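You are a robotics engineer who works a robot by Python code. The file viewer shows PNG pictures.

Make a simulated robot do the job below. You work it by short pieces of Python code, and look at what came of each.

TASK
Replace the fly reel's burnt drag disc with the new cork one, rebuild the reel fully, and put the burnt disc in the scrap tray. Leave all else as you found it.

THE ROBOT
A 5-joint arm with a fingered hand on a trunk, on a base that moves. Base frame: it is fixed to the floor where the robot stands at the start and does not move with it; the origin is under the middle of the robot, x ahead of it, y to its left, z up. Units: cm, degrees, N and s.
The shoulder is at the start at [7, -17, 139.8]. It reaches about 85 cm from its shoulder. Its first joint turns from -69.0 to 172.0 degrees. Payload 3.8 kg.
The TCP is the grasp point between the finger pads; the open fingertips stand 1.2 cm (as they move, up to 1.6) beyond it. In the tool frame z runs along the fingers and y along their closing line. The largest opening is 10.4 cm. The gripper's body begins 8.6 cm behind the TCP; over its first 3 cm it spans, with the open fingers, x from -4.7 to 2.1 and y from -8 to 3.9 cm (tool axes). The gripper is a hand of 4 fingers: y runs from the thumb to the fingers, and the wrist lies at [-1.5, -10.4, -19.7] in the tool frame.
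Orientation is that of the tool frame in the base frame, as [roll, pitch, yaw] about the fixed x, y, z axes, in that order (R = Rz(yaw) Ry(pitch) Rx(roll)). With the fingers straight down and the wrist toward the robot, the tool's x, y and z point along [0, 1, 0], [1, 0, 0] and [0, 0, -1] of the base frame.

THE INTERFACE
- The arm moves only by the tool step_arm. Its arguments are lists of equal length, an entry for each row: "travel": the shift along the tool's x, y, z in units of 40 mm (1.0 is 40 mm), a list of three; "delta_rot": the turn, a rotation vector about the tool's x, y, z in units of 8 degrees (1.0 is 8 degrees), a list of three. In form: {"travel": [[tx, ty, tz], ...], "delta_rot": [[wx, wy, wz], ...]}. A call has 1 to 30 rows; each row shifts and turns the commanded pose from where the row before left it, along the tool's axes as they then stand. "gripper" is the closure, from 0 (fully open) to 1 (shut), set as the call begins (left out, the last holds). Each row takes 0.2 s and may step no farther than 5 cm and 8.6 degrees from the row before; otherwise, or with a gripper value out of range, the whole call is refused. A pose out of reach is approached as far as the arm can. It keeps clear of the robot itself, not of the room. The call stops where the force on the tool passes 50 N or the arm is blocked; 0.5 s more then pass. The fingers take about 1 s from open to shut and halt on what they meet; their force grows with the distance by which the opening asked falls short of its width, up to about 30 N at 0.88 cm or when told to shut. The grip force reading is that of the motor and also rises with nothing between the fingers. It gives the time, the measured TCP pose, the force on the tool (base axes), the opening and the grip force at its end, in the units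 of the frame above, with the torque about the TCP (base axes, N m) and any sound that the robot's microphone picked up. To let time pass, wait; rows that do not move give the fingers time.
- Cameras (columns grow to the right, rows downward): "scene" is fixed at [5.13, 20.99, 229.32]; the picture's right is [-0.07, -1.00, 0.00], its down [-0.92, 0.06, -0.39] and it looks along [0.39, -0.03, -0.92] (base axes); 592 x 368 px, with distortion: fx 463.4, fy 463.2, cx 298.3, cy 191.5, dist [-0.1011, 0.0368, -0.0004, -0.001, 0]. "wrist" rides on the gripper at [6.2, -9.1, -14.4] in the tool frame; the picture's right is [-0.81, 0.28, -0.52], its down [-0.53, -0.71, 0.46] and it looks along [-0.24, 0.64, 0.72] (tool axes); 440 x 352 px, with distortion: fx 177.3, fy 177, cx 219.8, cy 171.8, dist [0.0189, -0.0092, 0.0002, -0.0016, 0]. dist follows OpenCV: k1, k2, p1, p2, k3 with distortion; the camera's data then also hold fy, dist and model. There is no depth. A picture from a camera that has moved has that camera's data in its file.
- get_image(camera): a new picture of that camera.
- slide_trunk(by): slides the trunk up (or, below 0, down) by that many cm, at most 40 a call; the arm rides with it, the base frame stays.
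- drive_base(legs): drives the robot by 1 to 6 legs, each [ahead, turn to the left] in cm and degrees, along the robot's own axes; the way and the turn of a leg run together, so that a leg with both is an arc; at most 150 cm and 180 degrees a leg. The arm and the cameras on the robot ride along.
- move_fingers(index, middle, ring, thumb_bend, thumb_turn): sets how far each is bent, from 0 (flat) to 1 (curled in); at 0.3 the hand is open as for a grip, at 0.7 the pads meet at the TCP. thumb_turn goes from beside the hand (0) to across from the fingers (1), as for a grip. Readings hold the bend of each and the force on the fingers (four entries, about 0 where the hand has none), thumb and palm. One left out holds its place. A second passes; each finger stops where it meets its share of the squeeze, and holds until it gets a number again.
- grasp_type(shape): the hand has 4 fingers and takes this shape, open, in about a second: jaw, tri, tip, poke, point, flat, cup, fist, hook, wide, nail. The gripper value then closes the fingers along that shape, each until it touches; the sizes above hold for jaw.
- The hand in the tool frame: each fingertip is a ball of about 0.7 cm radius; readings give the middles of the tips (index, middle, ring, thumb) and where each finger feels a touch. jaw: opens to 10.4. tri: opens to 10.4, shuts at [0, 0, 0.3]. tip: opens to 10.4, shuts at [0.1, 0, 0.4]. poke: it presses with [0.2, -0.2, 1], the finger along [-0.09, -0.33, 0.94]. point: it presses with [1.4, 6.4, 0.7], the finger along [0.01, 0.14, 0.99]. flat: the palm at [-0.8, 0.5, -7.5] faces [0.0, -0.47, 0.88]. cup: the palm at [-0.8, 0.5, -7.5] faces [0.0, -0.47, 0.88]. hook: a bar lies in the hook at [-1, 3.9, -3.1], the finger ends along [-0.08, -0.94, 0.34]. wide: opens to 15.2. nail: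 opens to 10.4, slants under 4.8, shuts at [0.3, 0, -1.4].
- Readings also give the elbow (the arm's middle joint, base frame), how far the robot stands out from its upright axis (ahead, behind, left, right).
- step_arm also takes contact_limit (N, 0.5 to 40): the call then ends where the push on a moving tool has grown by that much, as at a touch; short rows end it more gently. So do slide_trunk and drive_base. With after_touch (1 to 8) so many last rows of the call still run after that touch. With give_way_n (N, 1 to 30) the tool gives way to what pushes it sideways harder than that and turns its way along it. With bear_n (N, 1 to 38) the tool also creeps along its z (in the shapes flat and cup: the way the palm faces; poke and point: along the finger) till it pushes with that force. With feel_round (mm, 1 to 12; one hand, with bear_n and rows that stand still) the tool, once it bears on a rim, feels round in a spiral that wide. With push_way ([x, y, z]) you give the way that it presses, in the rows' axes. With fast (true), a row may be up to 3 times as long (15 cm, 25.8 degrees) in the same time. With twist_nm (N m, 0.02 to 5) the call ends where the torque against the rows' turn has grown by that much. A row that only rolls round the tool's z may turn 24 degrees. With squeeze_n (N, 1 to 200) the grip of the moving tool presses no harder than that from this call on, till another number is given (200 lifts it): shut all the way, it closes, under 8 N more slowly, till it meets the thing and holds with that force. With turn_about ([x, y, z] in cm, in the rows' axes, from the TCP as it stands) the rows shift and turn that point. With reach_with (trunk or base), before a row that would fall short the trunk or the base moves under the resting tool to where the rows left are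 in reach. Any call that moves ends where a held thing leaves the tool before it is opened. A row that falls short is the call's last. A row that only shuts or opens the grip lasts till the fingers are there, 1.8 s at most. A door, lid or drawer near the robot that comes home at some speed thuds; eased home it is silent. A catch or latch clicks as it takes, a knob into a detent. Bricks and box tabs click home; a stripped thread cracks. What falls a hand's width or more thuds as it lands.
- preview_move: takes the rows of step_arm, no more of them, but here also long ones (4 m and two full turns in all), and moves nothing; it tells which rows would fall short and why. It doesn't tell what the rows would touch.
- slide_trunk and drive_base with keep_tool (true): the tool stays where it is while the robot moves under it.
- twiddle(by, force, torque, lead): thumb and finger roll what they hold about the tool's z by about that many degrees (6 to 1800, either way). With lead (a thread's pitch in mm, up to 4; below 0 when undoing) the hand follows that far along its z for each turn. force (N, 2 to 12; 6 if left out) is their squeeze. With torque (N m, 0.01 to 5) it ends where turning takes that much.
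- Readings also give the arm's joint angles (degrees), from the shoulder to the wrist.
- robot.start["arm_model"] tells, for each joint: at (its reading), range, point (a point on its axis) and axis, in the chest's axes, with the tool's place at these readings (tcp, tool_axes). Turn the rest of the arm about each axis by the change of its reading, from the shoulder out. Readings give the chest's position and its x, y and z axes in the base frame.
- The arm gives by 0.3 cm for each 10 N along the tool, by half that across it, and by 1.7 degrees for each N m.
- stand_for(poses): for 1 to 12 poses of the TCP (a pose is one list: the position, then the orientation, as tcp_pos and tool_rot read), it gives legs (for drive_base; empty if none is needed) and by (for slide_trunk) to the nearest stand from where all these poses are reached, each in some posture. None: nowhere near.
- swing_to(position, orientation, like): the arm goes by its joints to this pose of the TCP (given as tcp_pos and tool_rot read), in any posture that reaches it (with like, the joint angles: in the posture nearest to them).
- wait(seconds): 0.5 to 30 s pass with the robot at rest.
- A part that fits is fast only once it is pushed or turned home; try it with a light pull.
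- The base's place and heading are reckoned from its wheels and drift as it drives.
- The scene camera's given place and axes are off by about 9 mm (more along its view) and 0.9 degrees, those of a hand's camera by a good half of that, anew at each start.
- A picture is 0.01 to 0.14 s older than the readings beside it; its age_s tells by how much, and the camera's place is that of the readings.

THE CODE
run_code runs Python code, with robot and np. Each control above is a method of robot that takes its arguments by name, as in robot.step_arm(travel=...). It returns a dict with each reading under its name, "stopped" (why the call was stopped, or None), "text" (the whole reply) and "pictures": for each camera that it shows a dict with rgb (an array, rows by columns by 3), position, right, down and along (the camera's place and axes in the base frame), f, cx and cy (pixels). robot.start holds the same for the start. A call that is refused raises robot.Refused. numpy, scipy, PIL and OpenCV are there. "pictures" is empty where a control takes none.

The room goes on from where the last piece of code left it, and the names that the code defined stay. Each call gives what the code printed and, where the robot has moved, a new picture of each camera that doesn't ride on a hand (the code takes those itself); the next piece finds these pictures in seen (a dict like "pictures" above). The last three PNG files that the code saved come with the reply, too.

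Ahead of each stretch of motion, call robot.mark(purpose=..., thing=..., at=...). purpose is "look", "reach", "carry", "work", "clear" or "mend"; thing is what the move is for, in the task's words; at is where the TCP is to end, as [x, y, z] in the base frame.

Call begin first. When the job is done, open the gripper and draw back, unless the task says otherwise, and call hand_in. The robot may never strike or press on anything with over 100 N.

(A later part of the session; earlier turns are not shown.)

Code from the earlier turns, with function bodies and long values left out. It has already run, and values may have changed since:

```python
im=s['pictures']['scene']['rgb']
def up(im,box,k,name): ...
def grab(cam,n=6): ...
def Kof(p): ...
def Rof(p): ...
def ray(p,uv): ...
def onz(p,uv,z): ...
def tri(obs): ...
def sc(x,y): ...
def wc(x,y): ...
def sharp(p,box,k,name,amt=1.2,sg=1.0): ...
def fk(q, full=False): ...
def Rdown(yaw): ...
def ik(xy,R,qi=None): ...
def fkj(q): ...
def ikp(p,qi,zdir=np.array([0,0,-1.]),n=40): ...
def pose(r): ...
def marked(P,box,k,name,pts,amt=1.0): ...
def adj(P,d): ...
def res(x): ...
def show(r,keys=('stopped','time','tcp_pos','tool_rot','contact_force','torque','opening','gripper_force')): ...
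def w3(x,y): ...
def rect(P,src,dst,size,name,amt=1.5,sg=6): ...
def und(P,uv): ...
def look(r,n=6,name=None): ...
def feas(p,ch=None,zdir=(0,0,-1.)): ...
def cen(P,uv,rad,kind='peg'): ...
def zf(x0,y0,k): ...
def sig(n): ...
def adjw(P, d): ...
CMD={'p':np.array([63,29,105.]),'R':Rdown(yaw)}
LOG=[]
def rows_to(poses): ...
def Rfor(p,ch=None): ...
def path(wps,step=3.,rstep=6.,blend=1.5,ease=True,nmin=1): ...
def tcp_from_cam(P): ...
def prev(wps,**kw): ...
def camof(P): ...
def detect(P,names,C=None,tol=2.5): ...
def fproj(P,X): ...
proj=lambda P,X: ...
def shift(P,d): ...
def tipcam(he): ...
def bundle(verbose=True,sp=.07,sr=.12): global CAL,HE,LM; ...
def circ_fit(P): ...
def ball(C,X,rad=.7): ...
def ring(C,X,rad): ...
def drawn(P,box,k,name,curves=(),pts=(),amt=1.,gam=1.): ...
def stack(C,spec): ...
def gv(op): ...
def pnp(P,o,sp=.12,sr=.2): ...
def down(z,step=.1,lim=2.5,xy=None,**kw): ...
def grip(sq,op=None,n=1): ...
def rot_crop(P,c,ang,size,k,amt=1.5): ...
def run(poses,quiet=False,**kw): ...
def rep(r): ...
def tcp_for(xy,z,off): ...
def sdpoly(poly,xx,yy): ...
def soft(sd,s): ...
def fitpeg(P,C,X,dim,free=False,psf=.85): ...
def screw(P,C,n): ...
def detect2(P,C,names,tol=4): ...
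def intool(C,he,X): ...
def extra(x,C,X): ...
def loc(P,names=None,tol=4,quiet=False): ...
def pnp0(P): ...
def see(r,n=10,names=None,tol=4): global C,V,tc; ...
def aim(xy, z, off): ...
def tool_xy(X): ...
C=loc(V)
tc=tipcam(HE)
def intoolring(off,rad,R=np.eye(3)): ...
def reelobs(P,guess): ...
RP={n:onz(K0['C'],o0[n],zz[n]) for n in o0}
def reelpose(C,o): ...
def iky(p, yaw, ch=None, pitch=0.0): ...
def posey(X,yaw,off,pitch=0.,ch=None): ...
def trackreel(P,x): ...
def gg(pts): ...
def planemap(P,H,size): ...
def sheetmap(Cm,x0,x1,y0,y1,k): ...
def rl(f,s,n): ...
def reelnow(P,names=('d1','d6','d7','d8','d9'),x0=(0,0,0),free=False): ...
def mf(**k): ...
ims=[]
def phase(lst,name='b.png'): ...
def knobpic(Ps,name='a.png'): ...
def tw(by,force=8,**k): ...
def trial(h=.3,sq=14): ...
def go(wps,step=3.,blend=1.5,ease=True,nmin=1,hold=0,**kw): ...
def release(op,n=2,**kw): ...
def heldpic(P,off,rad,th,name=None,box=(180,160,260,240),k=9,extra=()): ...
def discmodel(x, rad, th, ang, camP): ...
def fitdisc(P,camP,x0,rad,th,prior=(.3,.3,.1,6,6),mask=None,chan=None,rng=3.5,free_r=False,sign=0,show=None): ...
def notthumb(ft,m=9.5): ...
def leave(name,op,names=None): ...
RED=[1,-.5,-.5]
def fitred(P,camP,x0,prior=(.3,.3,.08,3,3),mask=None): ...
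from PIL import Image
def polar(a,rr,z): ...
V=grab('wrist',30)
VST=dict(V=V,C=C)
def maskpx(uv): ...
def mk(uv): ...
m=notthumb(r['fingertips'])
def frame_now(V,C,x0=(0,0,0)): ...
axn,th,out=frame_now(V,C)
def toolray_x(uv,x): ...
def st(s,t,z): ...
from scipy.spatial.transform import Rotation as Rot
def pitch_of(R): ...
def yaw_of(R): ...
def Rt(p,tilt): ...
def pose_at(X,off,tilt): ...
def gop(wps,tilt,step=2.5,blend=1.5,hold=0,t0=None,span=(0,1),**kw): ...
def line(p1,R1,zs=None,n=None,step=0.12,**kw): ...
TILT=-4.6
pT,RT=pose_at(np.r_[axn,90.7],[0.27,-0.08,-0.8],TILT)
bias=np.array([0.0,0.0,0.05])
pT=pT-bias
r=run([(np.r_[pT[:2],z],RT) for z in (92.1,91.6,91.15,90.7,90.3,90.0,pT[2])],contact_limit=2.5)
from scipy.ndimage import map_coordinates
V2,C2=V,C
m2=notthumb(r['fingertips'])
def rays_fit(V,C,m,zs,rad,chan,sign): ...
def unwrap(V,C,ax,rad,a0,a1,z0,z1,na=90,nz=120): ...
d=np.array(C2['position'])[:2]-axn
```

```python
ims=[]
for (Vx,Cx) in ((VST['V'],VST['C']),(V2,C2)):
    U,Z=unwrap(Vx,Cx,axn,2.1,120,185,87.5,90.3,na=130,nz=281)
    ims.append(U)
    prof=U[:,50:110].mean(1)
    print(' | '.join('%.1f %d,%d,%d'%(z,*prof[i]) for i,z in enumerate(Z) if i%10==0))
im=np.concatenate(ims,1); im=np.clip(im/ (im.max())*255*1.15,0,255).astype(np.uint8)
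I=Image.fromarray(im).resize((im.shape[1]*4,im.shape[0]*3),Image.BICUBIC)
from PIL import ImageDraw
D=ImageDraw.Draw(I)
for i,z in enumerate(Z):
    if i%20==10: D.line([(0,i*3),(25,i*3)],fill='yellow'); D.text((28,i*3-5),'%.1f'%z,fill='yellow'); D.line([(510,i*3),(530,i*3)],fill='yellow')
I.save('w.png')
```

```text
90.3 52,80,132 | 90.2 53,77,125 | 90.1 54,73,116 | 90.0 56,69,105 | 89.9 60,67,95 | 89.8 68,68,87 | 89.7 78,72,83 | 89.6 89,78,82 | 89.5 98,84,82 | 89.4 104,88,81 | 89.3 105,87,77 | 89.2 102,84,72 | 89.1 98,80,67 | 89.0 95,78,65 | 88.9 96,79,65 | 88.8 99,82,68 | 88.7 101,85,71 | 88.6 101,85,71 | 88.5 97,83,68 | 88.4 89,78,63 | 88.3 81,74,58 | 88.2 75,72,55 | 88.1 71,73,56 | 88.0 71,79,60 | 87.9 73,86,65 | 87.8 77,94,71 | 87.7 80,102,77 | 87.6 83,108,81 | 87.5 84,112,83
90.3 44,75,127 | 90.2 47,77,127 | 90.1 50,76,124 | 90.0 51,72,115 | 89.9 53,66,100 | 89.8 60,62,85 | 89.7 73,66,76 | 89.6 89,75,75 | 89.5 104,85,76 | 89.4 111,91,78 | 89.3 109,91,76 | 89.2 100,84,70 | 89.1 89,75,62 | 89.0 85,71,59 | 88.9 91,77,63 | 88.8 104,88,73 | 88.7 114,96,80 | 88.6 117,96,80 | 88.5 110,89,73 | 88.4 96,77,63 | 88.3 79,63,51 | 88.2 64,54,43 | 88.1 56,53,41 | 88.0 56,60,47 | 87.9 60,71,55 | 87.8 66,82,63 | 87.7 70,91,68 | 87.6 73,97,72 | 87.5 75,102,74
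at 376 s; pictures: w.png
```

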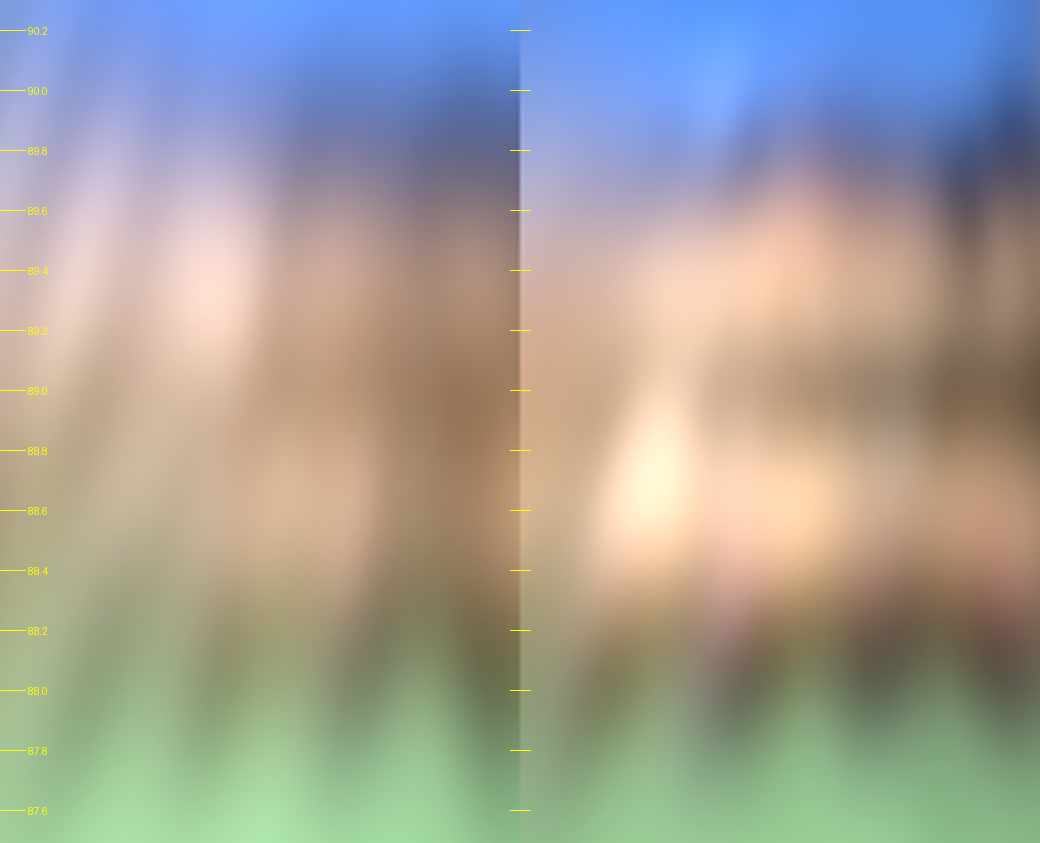

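```python
def toolpt(off): return C['tp']+C['tR']@np.array(off,float)
OFFD=np.array([0.24,0.0,-0.78])
axn=np.array([63.84,31.32])
def servo_target(X,off=OFFD):
    return CMD['p']+(np.array(X,float)-toolpt(off))
t=servo_target(np.r_[axn,89.3]); print(t)
robot.mark(purpose='reach',thing='fly reel drag stack',at=list(t))
p0=CMD['p'].copy()
r=run([(p0+(t-p0)*u,CMD['R']) for u in (0.25,0.48,0.68,0.83,0.94,1.0)],contact_limit=2.0)
print(r['fingertips'],r['finger forces'],r.get('touch'))
see(r,16); print('pinch pt',toolpt(OFFD))
sharp(V,(150,120,280,280),7,'w.png')
```

```text
[63.9110053  31.11072056 88.55426983]
t 376.7 stop stopped in row 3: the force on the tool changed by as much as was aske | tcp [63.93 31.41 89.44] [179.9, -4.5, 105.1] cmd [63.95 31.14 89.45] 104.9 | F [-0.2, 0.2, 0.2] | open 4.42 gf 0.1 ff [0.0, 0.0, 0.0, 0.0, 0.0, 0.0] ch 144.66
[[0.12, 3.04, -1.43], [-0.88, -0.5, -4.67], [-2.55, -0.6, -5.46], [0.11, -3.0, -1.56]] [0.0, 0.0, 0.0, 0.0, 0.0, 0.0] None
   pnp ['p8', 'p9', 'sBL', 'sFL', 'sFR'] rms 0.08 tcp [63.96 31.3  89.42] act-cmd [ 0.01  0.16 -0.03] rot [179.69, -4.68, 105.15]
pinch pt [63.91017    31.47287094 90.21363846]
at 377 s; pictures: scene, w.png
```

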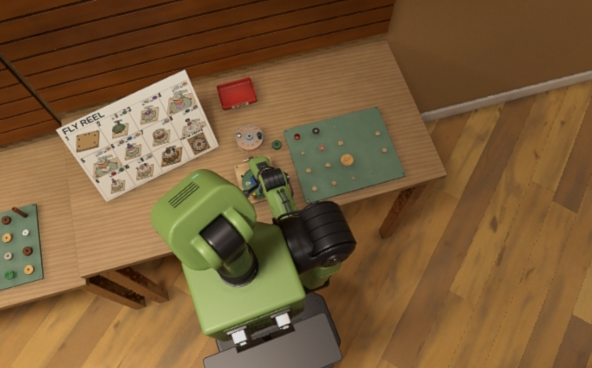

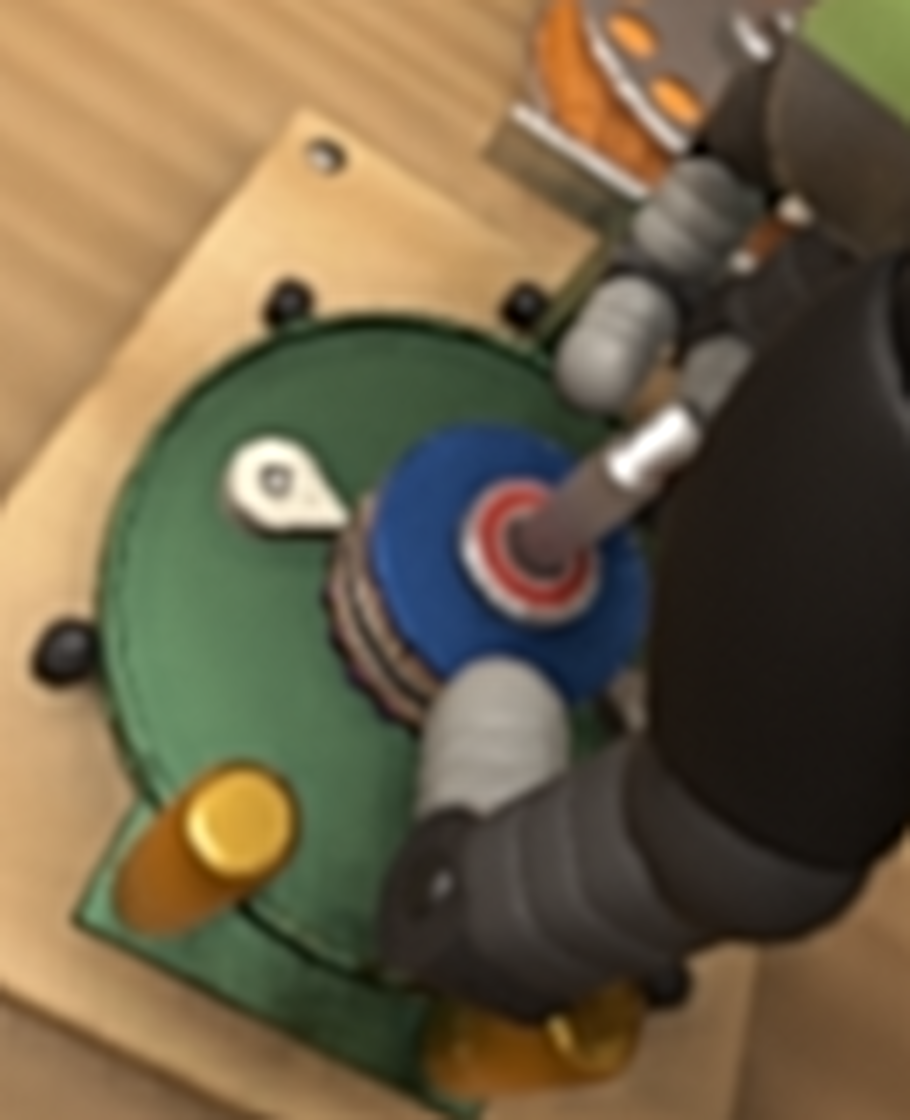

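```python
print(r['text'][:400])
for k in out: print(k,tool_xy(out[k]))
print('sp',tool_xy(np.r_[axn,91.7]),tool_xy(np.r_[axn,94.1]))
for x in (0.9,1.0,1.1): print(x,toolray_x((212.9,246.4),x).round(2))
def cyl(c,rad,x):
    t=np.linspace(0,2*np.pi,40); return proj(tc,np.c_[np.full(40,x),c[0]+rad*np.cos(t),c[1]+rad*np.sin(t)])
c=toolray_x((212.9,246.4),1.0)[1:]
cur=[cyl(c,0.9,1.0),cyl(c,0.9,-0.8),ring(C,out['brR'],0.55),ring(C,out['brL'],0.55)]
drawn(V,(175,205,265,285),12,'w.png',curves=cur,gam=0.55)
```

```text
time: 376.7
tcp_pos: [63.93, 31.41, 89.44]
tool_rot: [179.9, -4.5, 105.1]
contact_force: [-0.2, 0.2, 0.2]
torque: [0.02, -0.05, -0.01]
opening: 4.42
gripper_force: 0.1
shape: nail
bend: [0.61, 0.93, 0.95, 0.4, 1.0]
finger forces: [0.0, 0.0, 0.0, 0.0, 0.0, 0.0]
fingertips: [[0.12, 3.04, -1.43], [-0.88, -0.5, -4.67], [-2.55, -0.6, -5.46], [0.11, -3.0, -1.56]]
joint angles: [-5.5, -3.5, 0.0, 97.9, 0.
brL [ 2.55 -5.23 -1.51]
brR [-1.65 -5.48 -1.85]
sp [ 0.23 -0.1  -2.27] [ 0.43 -0.09 -4.66]
0.9 [ 0.9  -5.42 -3.03]
1.0 [ 1.   -5.5  -3.25]
1.1 [ 1.1  -5.58 -3.46]
at 377 s; pictures: w.png
```

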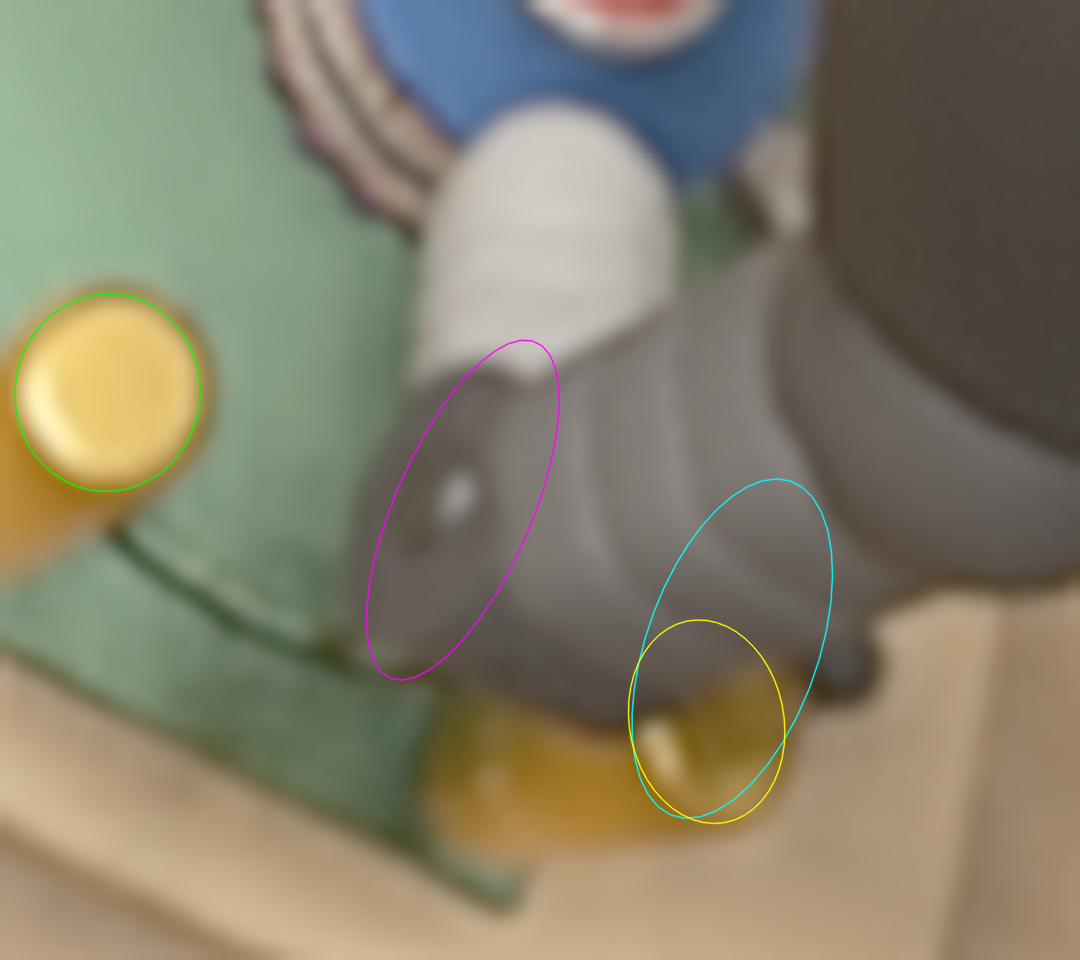

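```python
t=servo_target(np.r_[axn,89.3]); t[:2]=[63.91,31.08]; print(t)
p0=CMD['p'].copy()
r=run([(p0+(t-p0)*u,CMD['R']) for u in (0.25,0.5,0.72,0.88,1.0)],contact_limit=3.0)
print(r['fingertips'],r['finger forces'],r.get('touch'))
see(r,16); print('pinch pt',toolpt(OFFD))
sharp(V,(150,120,280,280),7,'w.png')
```

```text
[63.91       31.08       88.53468139]
t 377.7 stop stopped in row 3: the force on the tool changed by as much as was aske | tcp [63.97 31.24 89.28] [179.7, -4.7, 105.1] cmd [63.95 31.13 89.29] 104.9 | F [-0.5, 0.3, 0.1] | open 4.46 gf 0.0 ff [0.2, 0.1, 0.0, 0.0, 0.1, 0.0] ch 144.66
[[0.07, 2.93, -1.47], [-0.88, -0.5, -4.67], [-2.55, -0.6, -5.46], [0.11, -3.0, -1.56]] [0.2, 0.1, 0.0, 0.0, 0.1, 0.0] None
   pnp ['p8', 'p9', 'sBL', 'sFL', 'sFR'] rms 0.06 tcp [63.96 31.27 89.3 ] act-cmd [0.01 0.14 0.01] rot [179.68, -4.62, 105.13]
pinch pt [63.90903431 31.44403701 90.10026015]
at 378 s; pictures: scene, w.png
```

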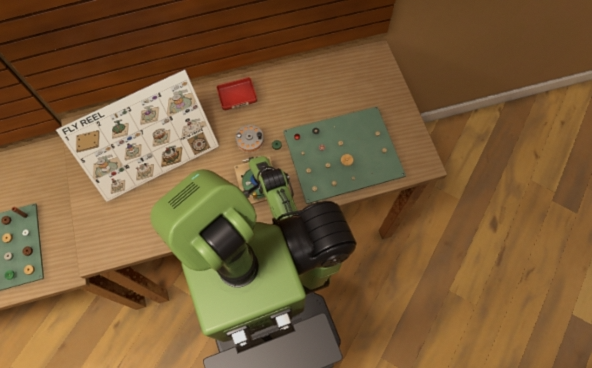

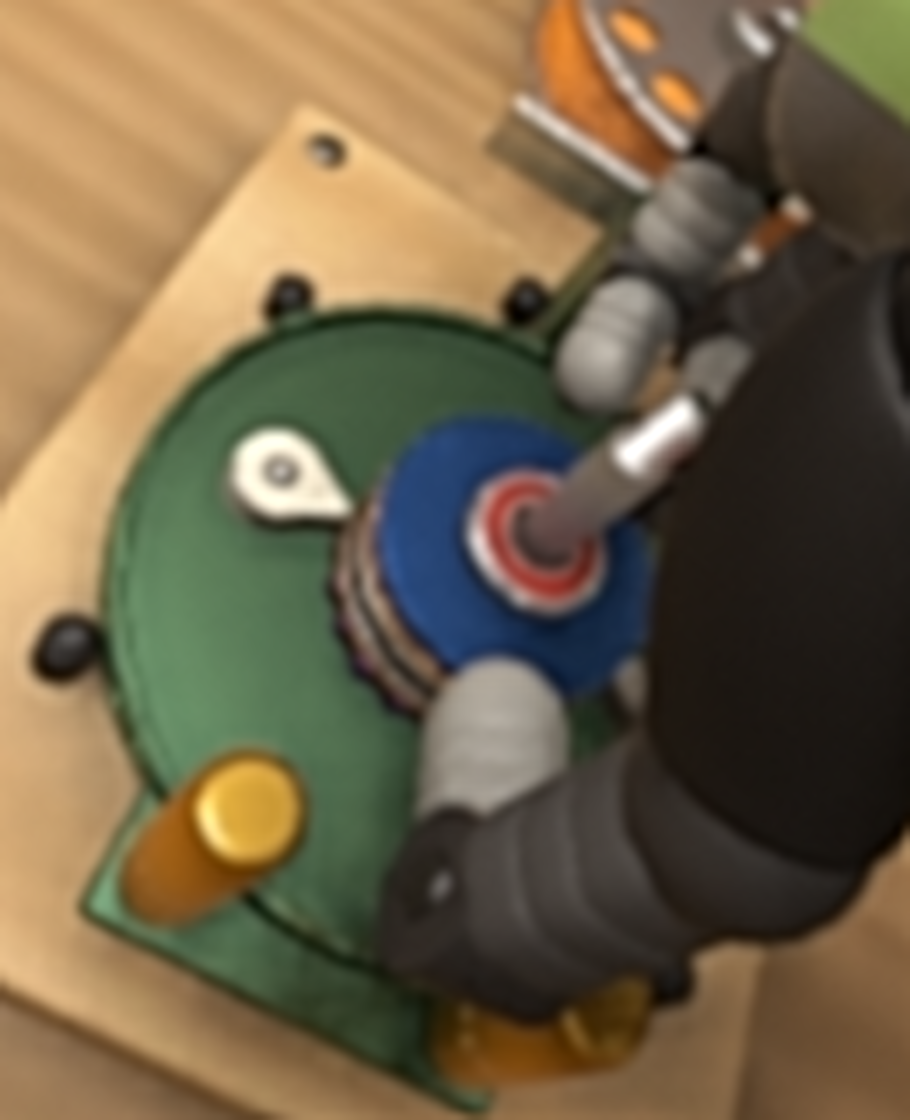

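```python
p0=CMD['p'].copy()
r=run([(p0+np.array([-0.01,-0.02,-0.25])*u,CMD['R']) for u in (0.35,0.7,1,1,1)])
print(r['fingertips'],r['finger forces'],r.get('touch'),r['torque'])
see(r,8); print('pinch pt',toolpt(OFFD))
for t_ in (r.get('touch') or []):
    if t_ is not None:
        X=toolpt(t_); d=X[:2]-axn; print('touch world',X.round(2),'r %.2f dir %.1f'%(np.linalg.norm(d),np.degrees(np.arctan2(d[1],d[0]))))
```

```text
t 379.0 stop  | tcp [63.96 31.22 88.94] [179.7, -4.6, 105.1] cmd [63.94 31.11 89.04] 104.9 | F [0.1, -0.2, -0.2] | open 4.46 gf 0.1 ff [0.7, 0.0, 0.0, 0.1, 0.1, 0.0] ch 144.66
    {'mean force': [-1.57, -0.19, 1.45], 'touch': [[0.01, 5.22, -1.78], None, None, None]}
[[0.07, 2.93, -1.47], [-0.88, -0.5, -4.67], [-2.55, -0.6, -5.46], [0.11, -3.0, -1.56]] [0.7, 0.0, 0.0, 0.1, 0.1, 0.0] [[0.01, 5.22, -1.78], None, None, None] [0.01, -0.06, 0.02]
   pnp ['p9', 'sBL', 'sFL', 'sFR'] rms 0.07 tcp [63.97 31.24 89.01] act-cmd [ 0.04  0.12 -0.03] rot [179.54, -4.6, 105.11]
pinch pt [63.92285879 31.40476722 89.80928507]
touch world [69.04 32.46 90.83] r 5.32 dir 12.4
at 379 s; pictures: scene
```

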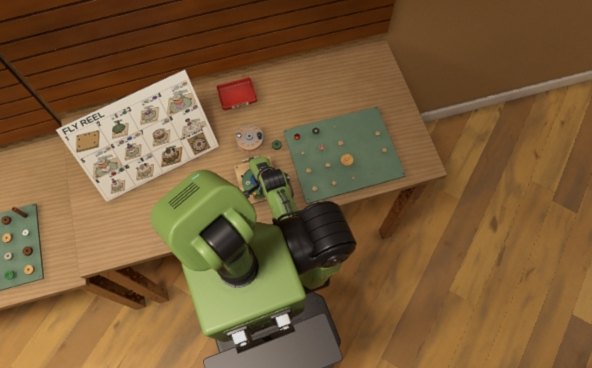

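```python
Rm=CMD['R']
t=servo_target(np.r_[axn-0.03*Rm[:2,1],89.32]); print(t)
p0=CMD['p'].copy()
P=[np.r_[p0[:2]+(t[:2]-p0[:2])*0.6,p0[2]],np.r_[t[:2],p0[2]-0.05]]+[np.r_[t[:2],p0[2]+(t[2]-p0[2])*u] for u in (0.35,0.6,0.82,1,1,1)]
r=run([(p,Rm) for p in P],gripper=gv(3.95))
print(r['fingertips'],r['finger forces'],r.get('touch'),r['torque'])
see(r,16); print('pinch pt',toolpt(OFFD))
def touches(r):
    for t_ in (r.get('touch') or []):
        if t_ is not None:
            X=toolpt(t_); d=X[:2]-axn; print('   touch world',X.round(2),'r %.2f dir %.1f'%(np.linalg.norm(d),np.degrees(np.arctan2(d[1],d[0]))))
touches(r)
sharp(V,(170,140,270,260),9,'w.png')
```

```text
[63.82399277 31.01886423 88.54926293]
t 381.3 stop  | tcp [64.   31.24 88.98] [179.1, -4.6, 105.1] cmd [63.82 31.02 88.55] 104.9 | F [-1.1, -2.6, 10.8] | open 3.96 gf 0.1 ff [9.6, 0.0, 0.0, 0.0, 0.1, 0.0] ch 144.77
    {'mean force': [-0.28, -1.8, 8.27], 'touch': [[0.45, 2.16, -0.83], None, None, None]}
[[0.28, 2.56, -1.48], [-0.88, -0.5, -4.67], [-2.55, -0.6, -5.46], [0.22, -2.91, -1.53]] [9.6, 0.0, 0.0, 0.0, 0.1, 0.0] [[0.45, 2.16, -0.83], None, None, None] [0.08, -0.2, -0.01]
   pnp ['p9', 'sBL', 'sFL', 'sFR'] rms 0.09 tcp [63.97 31.24 89.02] act-cmd [0.15 0.22 0.47] rot [178.89, -4.64, 105.06]
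pinch pt [63.91035637 31.40141897 89.81601624]
   touch world [65.94 32.16 89.92] r 2.26 dir 21.7
at 381 s; pictures: scene, w.png
```

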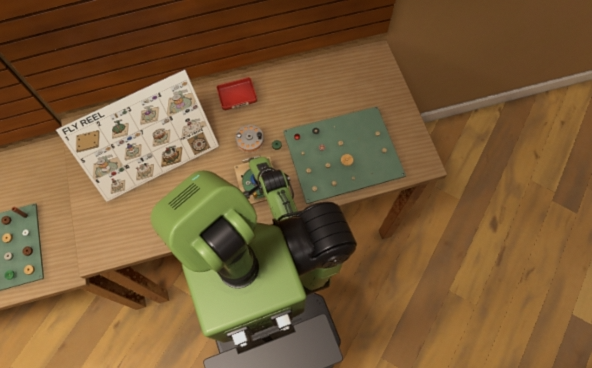

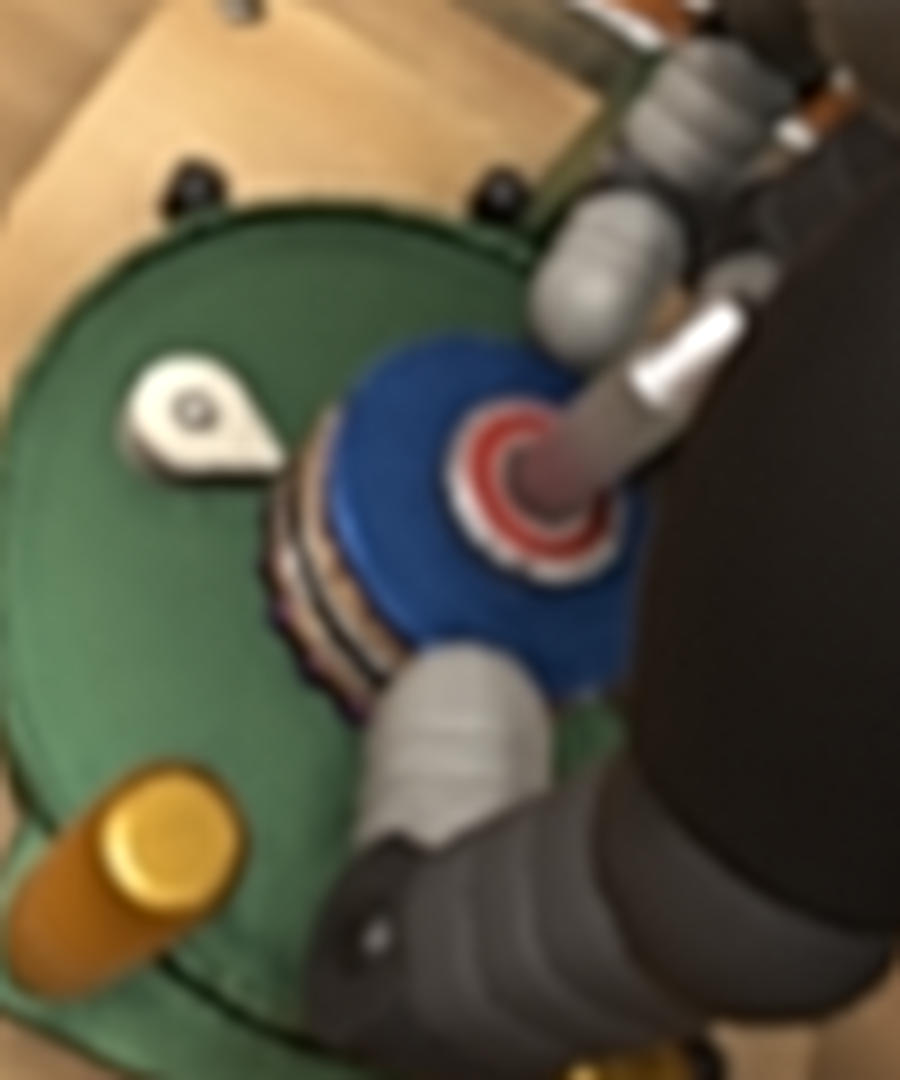

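```python
V3,C3=V,C
p0=CMD['p'].copy()
r=run([(p0+np.array([0.05,0.05,z]),CMD['R']) for z in (0.25,0.5,0.55)])
print(r['fingertips'],r['finger forces'],r.get('touch'))
see(r,30); print('pinch pt',toolpt(OFFD))
m2=notthumb(r['fingertips'])
ob=fitdisc(V,C,np.array([63.83,31.3,89.95]),2.07,0.28,prior=(0.4,0.4,0.005,0.5,0.5),chan=[-1,-0.3,1.3],sign=-1,free_r=True,mask=m2)
cur=[ring(C,np.r_[axn,z],rad) for z,rad in ((89.7,2.08),(88.4,2.08),(89.7,2.25),(88.5,2.25))]
drawn(V,(190,172,240,232),18,'w.png',curves=cur,amt=1.8)
sharp(V,(190,172,240,232),18,'w2.png',amt=1.8)
```

```text
t 382.1 stop  | tcp [63.96 31.3  89.25] [179.8, -4.5, 105.2] cmd [63.87 31.07 89.1 ] 104.9 | F [-0.1, 0.5, -0.6] | open 4.11 gf 0.1 ff [0.0, 0.5, 0.1, 0.1, 0.1, 0.0] ch 144.66
    {'touch': [None, [-0.16, 0.2, -3.11], None, None]}
[[0.21, 2.79, -1.33], [-0.9, -0.4, -4.75], [-2.55, -0.6, -5.46], [0.12, -2.83, -1.51]] [0.0, 0.5, 0.1, 0.1, 0.1, 0.0] [None, [-0.16, 0.2, -3.11], None, None]
   pnp ['p8', 'p9', 'sBL', 'sFL', 'sFR'] rms 0.06 tcp [63.93 31.31 89.2 ] act-cmd [0.06 0.24 0.1 ] rot [179.73, -4.69, 105.13]
pinch pt [63.88004162 31.47903972 89.99612168]
   disc [63.83 31.3  89.95] tilt [-0.1  0.1] r 2.00 n 48 med 0.08
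at 382 s; pictures: scene, w.png, w2.png
```

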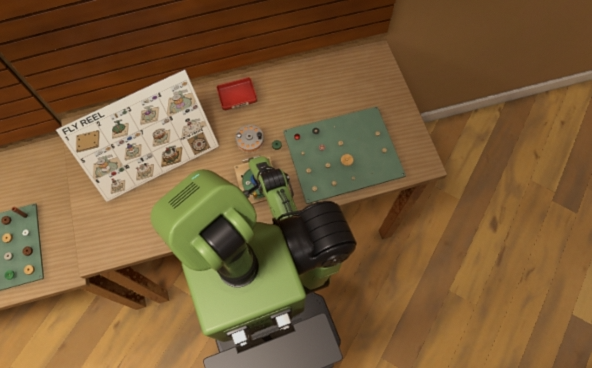

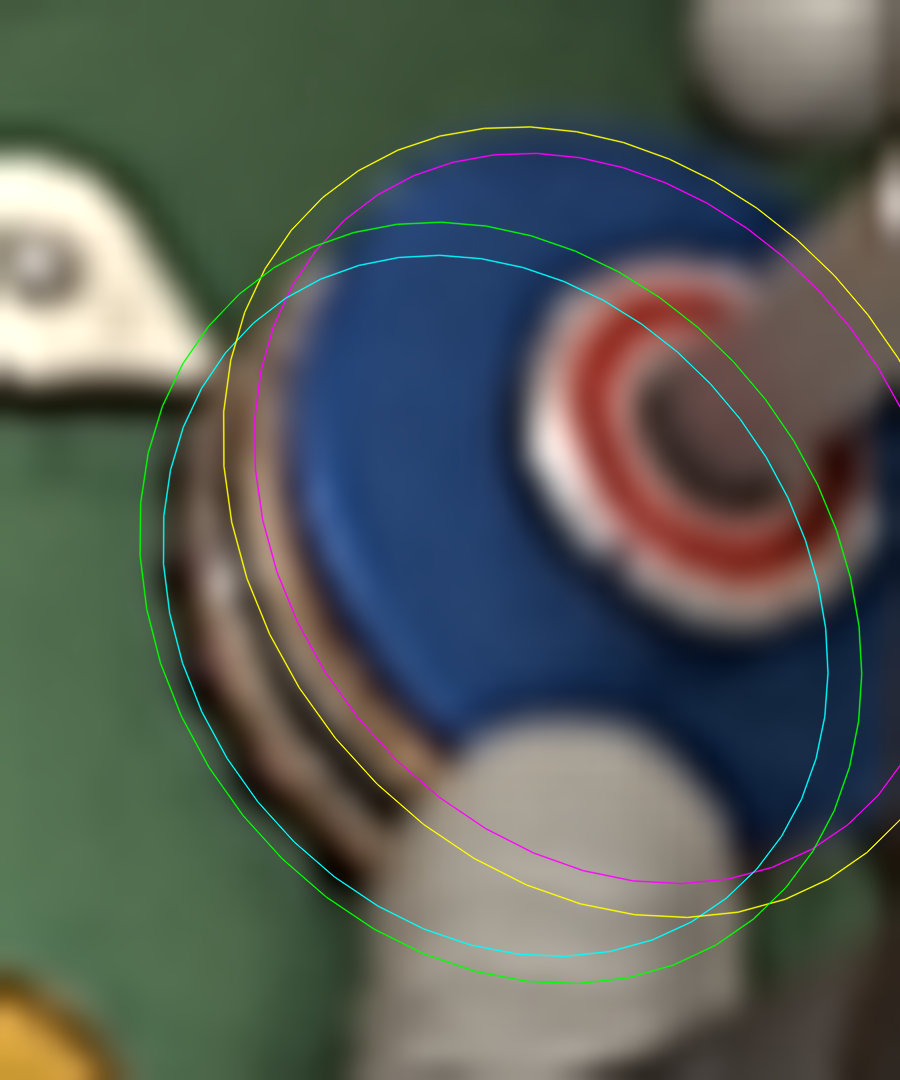

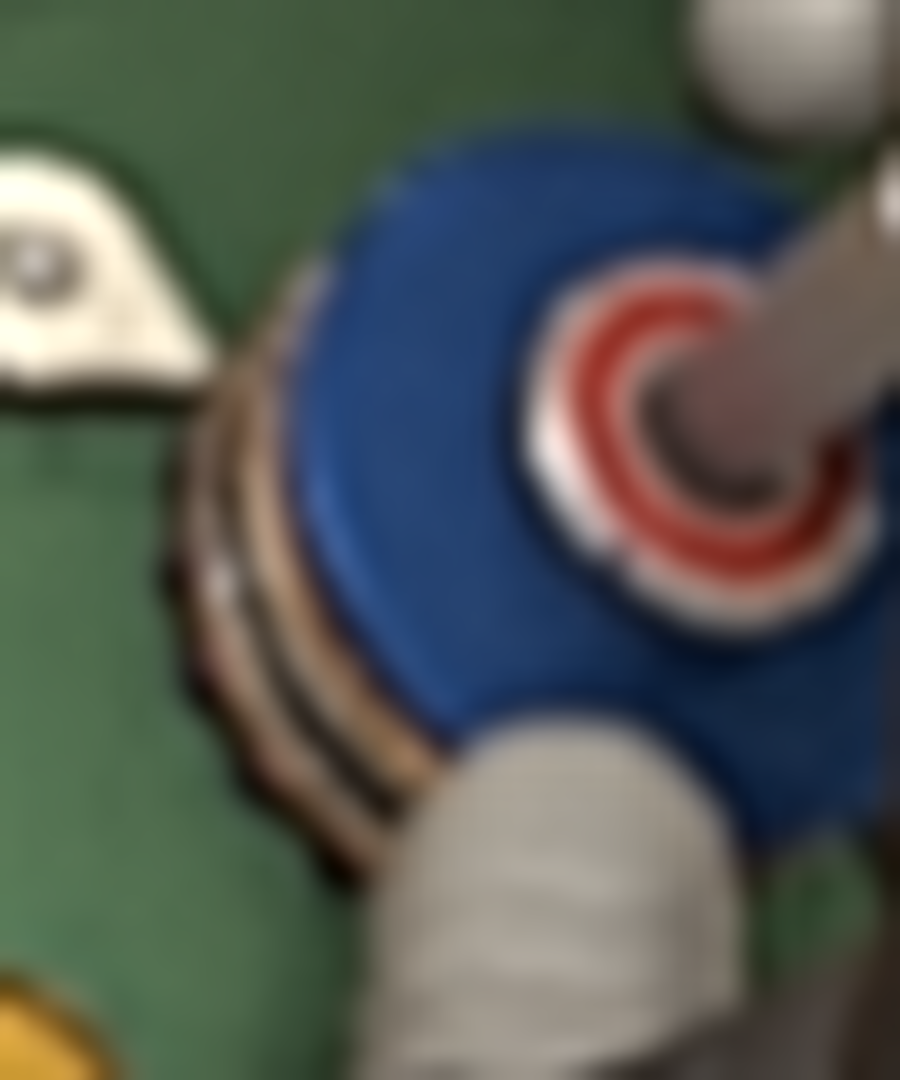

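```python
for i,l in enumerate(LOG):
    d=l if isinstance(l,dict) else l[-1]
    if d.get('shape')=='tip' and d.get('gripper_force',0)>2:
        ft=d['fingertips']
        print(i,d['time'],d['tcp_pos'],'op',d['opening'],'gf',d['gripper_force'],'I',ft[0],'T',ft[3],'touch',d.get('touch'))
X=RP['brL'].copy()
o=fitdisc(V,C,X,0.6,0.0,prior=(0.5,0.5,0.005,0.5,0.5),chan=[0.5,0.7,-0.3],sign=-1,free_r=True); print(out['brL'])
```

```text
32 89.8 [63.7, 31.11, 94.14] op 3.29 gf 11.8 I [-0.02, 2.29, 0.3] T [0.02, -2.32, 0.28] touch [[-0.09, 1.81, 0.38], None, None, [0.18, -1.68, 0.3]]
33 91.5 [63.94, 31.31, 94.34] op 2.97 gf 11.8 I [-0.02, 2.09, 0.36] T [0.14, -2.05, 0.3] touch [[0.01, 1.74, 0.4], None, None, [0.19, -1.65, 0.28]]
34 92.1 [63.98, 31.33, 94.11] op 3.0 gf 12.2 I [0.11, 2.21, 0.39] T [0.14, -2.05, 0.3] touch [[-0.04, 1.79, 0.41], None, None, [0.25, -1.57, 0.29]]
41 125.0 [63.92, 31.09, 93.99] op 2.84 gf 29.8 I [0.08, 2.14, 0.41] T [0.03, -2.15, 0.34] touch [[-0.01, 1.68, 0.39], None, None, [0.17, -1.65, 0.37]]
42 127.2 [63.73, 31.11, 93.92] op 2.43 gf 30.4 I [-0.01, 2.18, 0.4] T [0.5, -1.96, 0.35] touch [[-0.01, 1.67, 0.39], None, None, [0.38, -1.49, 0.26]]
43 129.2 [63.7, 31.17, 94.0] op 2.43 gf 30.2 I [-0.01, 2.18, 0.4] T [0.04, -1.98, 0.2] touch [[0.04, 1.65, 0.37], None, None, [-0.03, -1.55, 0.24]]
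46 134.1 [63.85, 31.1, 94.01] op 3.05 gf 13.9 I [-0.13, 2.16, 0.42] T [0.05, -2.24, 0.3] touch [[0.16, 1.78, 0.43], None, None, [-0.1, -1.72, 0.16]]
47 135.7 [63.63, 31.22, 94.3] op 2.98 gf 14.2 I [-0.13, 2.16, 0.42] T [0.05, -2.24, 0.3] touch [[0.11, 1.84, 0.39], None, None, [-0.13, -1.69, 0.31]]
48 136.6 [63.74, 31.11, 94.0] op 2.97 gf 14.2 I [-0.13, 2.16, 0.42] T [-0.05, -2.06, 0.32] touch [[0.15, 1.84, 0.43], None, None, [-0.07, -1.53, 0.27]]
49 189.1 [63.76, 31.19, 94.05] op 3.13 gf 14.1 I [0.04, 2.3, 0.46] T [-0.05, -2.1, 0.28] touch [[-0.11, 1.74, 0.42], None, None, [0.12, -1.57, 0.35]]
50 190.2 [63.62, 31.24, 94.2] op 2.92 gf 14.0 I [0.04, 2.3, 0.46] T [-0.05, -2.1, 0.28] touch [[-0.12, 1.77, 0.4], None, None, [0.06, -1.62, 0.31]]
51 190.6 [63.64, 31.25, 94.19] op 2.92 gf 14.0 I [0.04, 2.3, 0.46] T [-0.05, -2.1, 0.28] touch [[-0.13, 1.71, 0.36], None, None, [0.24, -1.58, 0.35]]
52 214.3 [63.64, 31.28, 94.23] op 3.01 gf 14.4 I [-0.04, 2.16, 0.36] T [0.11, -2.12, 0.33] touch [[0.07, 1.76, 0.39], None, None, [0.02, -1.47, 0.27]]
53 215.6 [63.69, 31.25, 94.37] op 2.94 gf 14.3 I [-0.04, 2.16, 0.36] T [0.0, -2.1, 0.32] touch [[-0.05, 1.86, 0.39], None, None, [-0.11, -1.6, 0.31]]
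54 237.4 [63.72, 31.02, 94.45] op 3.07 gf 13.9 I [0.08, 2.3, 0.32] T [-0.03, -2.07, 0.37] touch [[-0.1, 1.83, 0.48], None, None, [0.27, -1.56, 0.26]]
55 238.6 [63.73, 31.21, 94.85] op 3.06 gf 14.0 I [-0.02, 2.29, 0.39] T [-0.03, -2.07, 0.37] touch [[-0.08, 1.95, 0.43], None, None, [0.19, -1.59, 0.27]]
56 240.1 [63.77, 31.12, 96.57] op 3.07 gf 13.9 I [-0.02, 2.29, 0.39] T [-0.03, -2.07, 0.37] touch [[-0.14, 1.73, 0.39], None, None, [0.12, -1.57, 0.32]]
57 242.9 [77.41, 24.08, 88.31] op 3.07 gf 13.5 I [0.01, 2.14, 0.47] T [-0.03, -2.07, 0.37] touch [[-0.09, 1.82, 0.46], None, None, [0.11, -1.68, 0.28]]
58 246.4 [77.43, 24.11, 87.33] op 3.06 gf 14.0 I [0.01, 2.14, 0.47] T [-0.07, -2.06, 0.28] touch [[-0.02, 1.95, 0.36], None, None, [0.08, -1.66, 0.21]]
59 247.9 [77.45, 24.1, 87.32] op 5.03 gf 14.1 I [-0.04, 3.39, 0.38] T [0.03, -2.94, 0.2] touch [[0.31, 3.62, 1.14], None, None, None]
97 331.8 [63.77, 31.69, 91.34] op 8.83 gf 22.3 I [0.02, 4.96, 0.46] T [0.25, -5.37, 0.32] touch [[-0.02, 4.64, 0.15], None, None, [0.07, -4.86, 0.09]]
98 333.6 [64.22, 31.78, 92.79] op 5.08 gf 22.2 I [0.11, 3.79, 0.48] T [0.31, -3.02, 0.52] touch [[0.11, 3.5, 0.13], None, None, [0.11, -2.67, 0.68]]
   disc [58.51 32.15 91.1 ] tilt [-0.2  0. ] r 0.49 n 90 med 0.08
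[58.2660966  32.27525962 91.09999934]
at 382 s; pictures: none, as the robot has not moved
```

```python
TILT=-6.5
OFFT=np.array([0.08,0.0,0.35])
axn=np.array([63.98,31.27])
pT,RT=pose_at(np.r_[axn,89.56],OFFT,TILT); print(pT,yaw_of(RT))
bias=np.array([0.02,0.12,0.0]); pT=pT-bias
robot.mark(purpose='reach',thing='fly reel drag stack',at=list(pT))
p0=CMD['p'].copy()
r=gop([p0+[0,-0.05,1.5],np.r_[pT[:2],93.0]],TILT,step=1.0,blend=0.5,span=(0.3,1))
r=robot.grasp_type(shape='tip'); print(r['fingertips'],r['finger forces'])
r=run([(np.r_[pT[:2],z],RT) for z in (93.0,92.9,92.6,92.2,91.8,91.5,91.3)],gripper=gv(4.7),contact_limit=3)
print(r['fingertips'],r['finger forces'],r.get('touch'))
see(r,20); print('pinch pt',toolpt(OFFT))
sharp(V,(150,130,280,290),7,'w.png')
```

```text
[64.00490856 31.15352691 89.89869394] 102.07125640160056
t 383.8 stop  | tcp [63.89 31.11 93.  ] [-179.9, -6.5, 102.3] cmd [63.98 31.03 93.  ] 102.2 | F [0.1, 0.3, -0.2] | open 4.09 gf 0.0 ff [0.0, 0.1, 0.0, 0.0, 0.0, 0.1] ch 144.67
[[-0.01, 5.8, 0.21], [-0.75, -0.38, -4.7], [-2.55, -0.6, -5.46], [0.06, -5.84, 0.21]] [0.1, 0.0, 0.0, 0.0, 0.0, 0.1]
t 386.6 stop  | tcp [64.1  31.11 91.41] [180.0, -6.4, 102.3] cmd [63.98 31.03 91.3 ] 102.1 | F [-1.6, -0.6, 0.3] | open 4.54 gf 0.0 ff [0.0, 0.1, 0.0, 0.1, 0.1, 0.0] ch 144.67
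[[0.08, 3.0, 0.45], [-0.75, -0.38, -4.7], [-2.55, -0.6, -5.46], [0.04, -3.06, 0.27]] [0.0, 0.1, 0.0, 0.1, 0.1, 0.0] None
   pnp ['p8', 'p9', 'sBL', 'sFL', 'sFR'] rms 0.05 tcp [64.08 31.12 91.34] act-cmd [0.09 0.09 0.04] rot [179.94, -6.53, 102.26]
pinch pt [64.05217453 31.24122942 91.00197583]
at 387 s; pictures: scene, w.png
```

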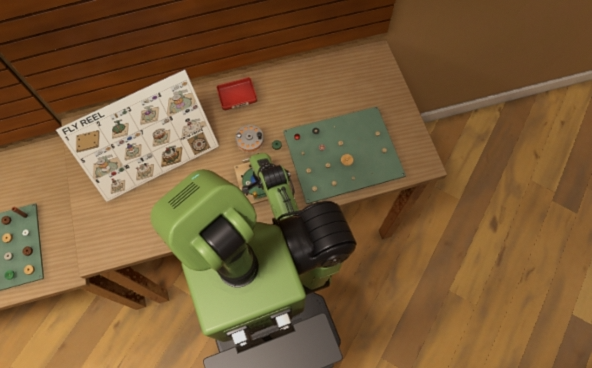

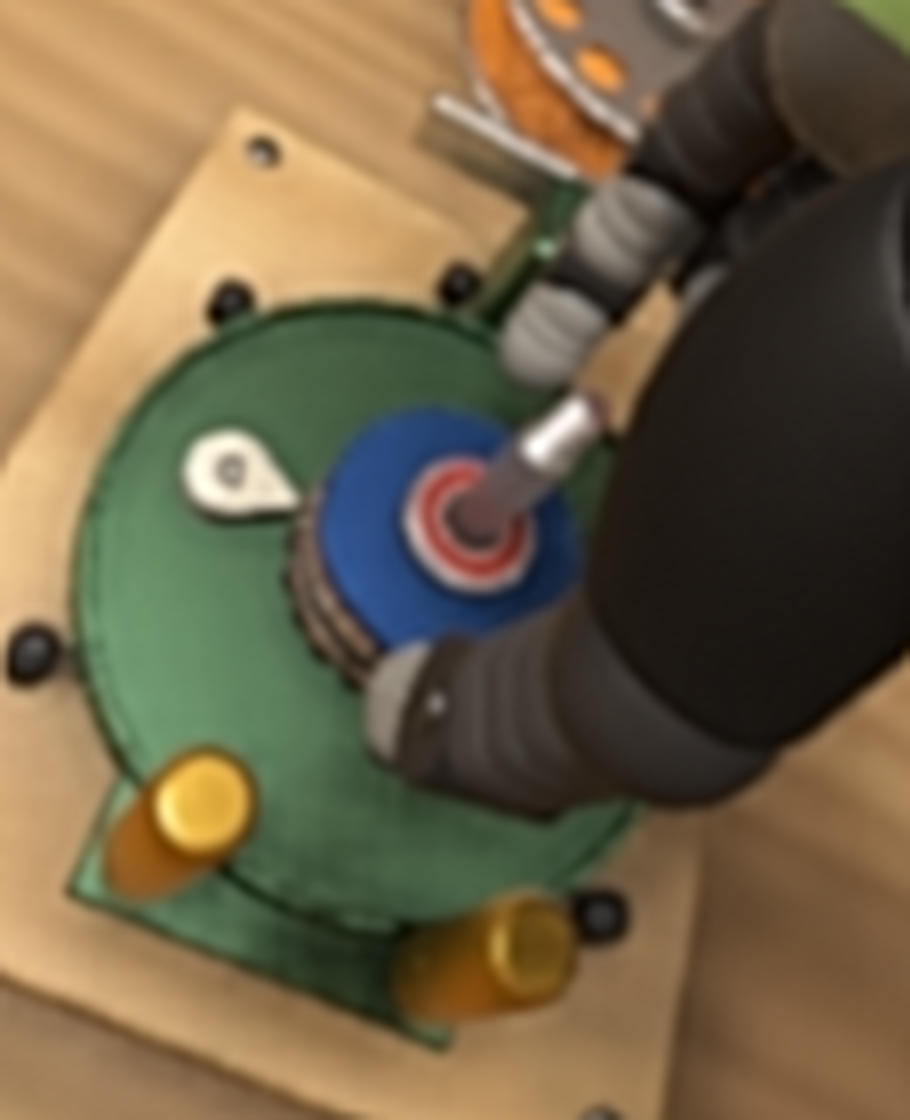

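```python
axn,th,out=frame_now(V,C)
m2=notthumb(r['fingertips'])
def mk2(uv):
    uv=np.atleast_2d(uv); return (uv[:,1]<216)&(uv[:,0]<231)
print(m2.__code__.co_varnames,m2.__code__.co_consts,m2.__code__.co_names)
ob=fitdisc(V,C,np.array([63.9,31.3,89.95]),2.0,0.28,prior=(0.4,0.4,0.005,0.5,0.5),chan=[-1,-0.3,1.3],sign=-1,free_r=True,mask=m2)
o=fitdisc(V,C,np.array([63.9,31.3,90.42]),0.93,0.0,prior=(0.4,0.4,0.005,0.5,0.5),chan=RED,sign=-1,free_r=True,mask=m2)
cur=[ring(C,np.r_[axn,z],rad) for z,rad in ((94.1,0.36),(92.5,0.42),(90.42,0.42),(89.95,2.0),(87.9,5.0))]
drawn(V,(180,170,250,235),15,'w.png',curves=cur,amt=1.5)
```

```text
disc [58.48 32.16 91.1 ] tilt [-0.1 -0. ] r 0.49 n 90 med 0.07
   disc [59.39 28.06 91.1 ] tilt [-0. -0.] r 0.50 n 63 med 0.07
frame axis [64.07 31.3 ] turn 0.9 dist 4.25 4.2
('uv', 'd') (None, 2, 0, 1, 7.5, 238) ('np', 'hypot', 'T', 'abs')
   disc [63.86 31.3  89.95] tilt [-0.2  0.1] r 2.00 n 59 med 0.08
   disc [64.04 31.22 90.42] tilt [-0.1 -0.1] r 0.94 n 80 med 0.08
at 387 s; pictures: w.png
```

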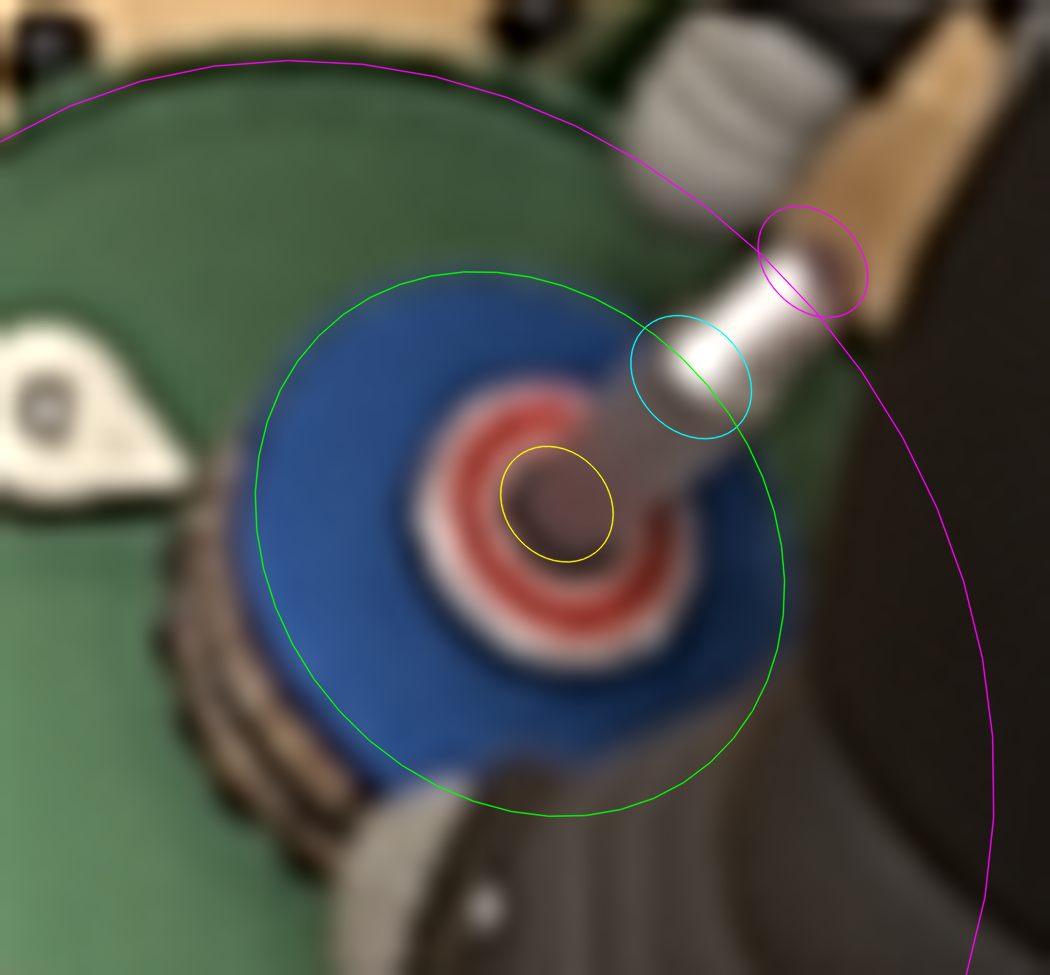

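```python
axn=np.array([64.03,31.24])
t=servo_target(np.r_[axn,89.5],OFFT); t[:2]+=[0.03,0.0]; print(t)
p0=CMD['p'].copy()
r=run([(p0+(t-p0)*u,CMD['R']) for u in (0.25,0.5,0.7,0.85,0.95,1.0)],contact_limit=3.0)
print(r['fingertips'],r['finger forces'],r.get('touch'))
see(r,12); print('pinch pt',toolpt(OFFT)); touches(r)
sharp(V,(170,140,270,260),9,'w.png')
```

```text
[63.99273403 31.03229749 89.79802417]
t 388.0 stop  | tcp [64.03 31.19 89.87] [180.0, -6.4, 102.3] cmd [63.99 31.03 89.8 ] 102.1 | F [1.2, -0.2, -0.2] | open 4.54 gf 0.1 ff [0.0, 0.0, 0.1, 0.0, 0.0, 0.0] ch 144.67
[[0.08, 3.0, 0.45], [-0.75, -0.38, -4.7], [-2.55, -0.6, -5.46], [0.04, -3.06, 0.27]] [0.0, 0.0, 0.1, 0.0, 0.0, 0.0] None
   pnp ['p9', 'sBL', 'sFL', 'sFR'] rms 0.08 tcp [63.98 31.2  89.9 ] act-cmd [-0.01  0.17  0.1 ] rot [180.0, -6.54, 102.29]
pinch pt [63.95733828 31.3198031  89.56404315]
at 388 s; pictures: scene, w.png
```

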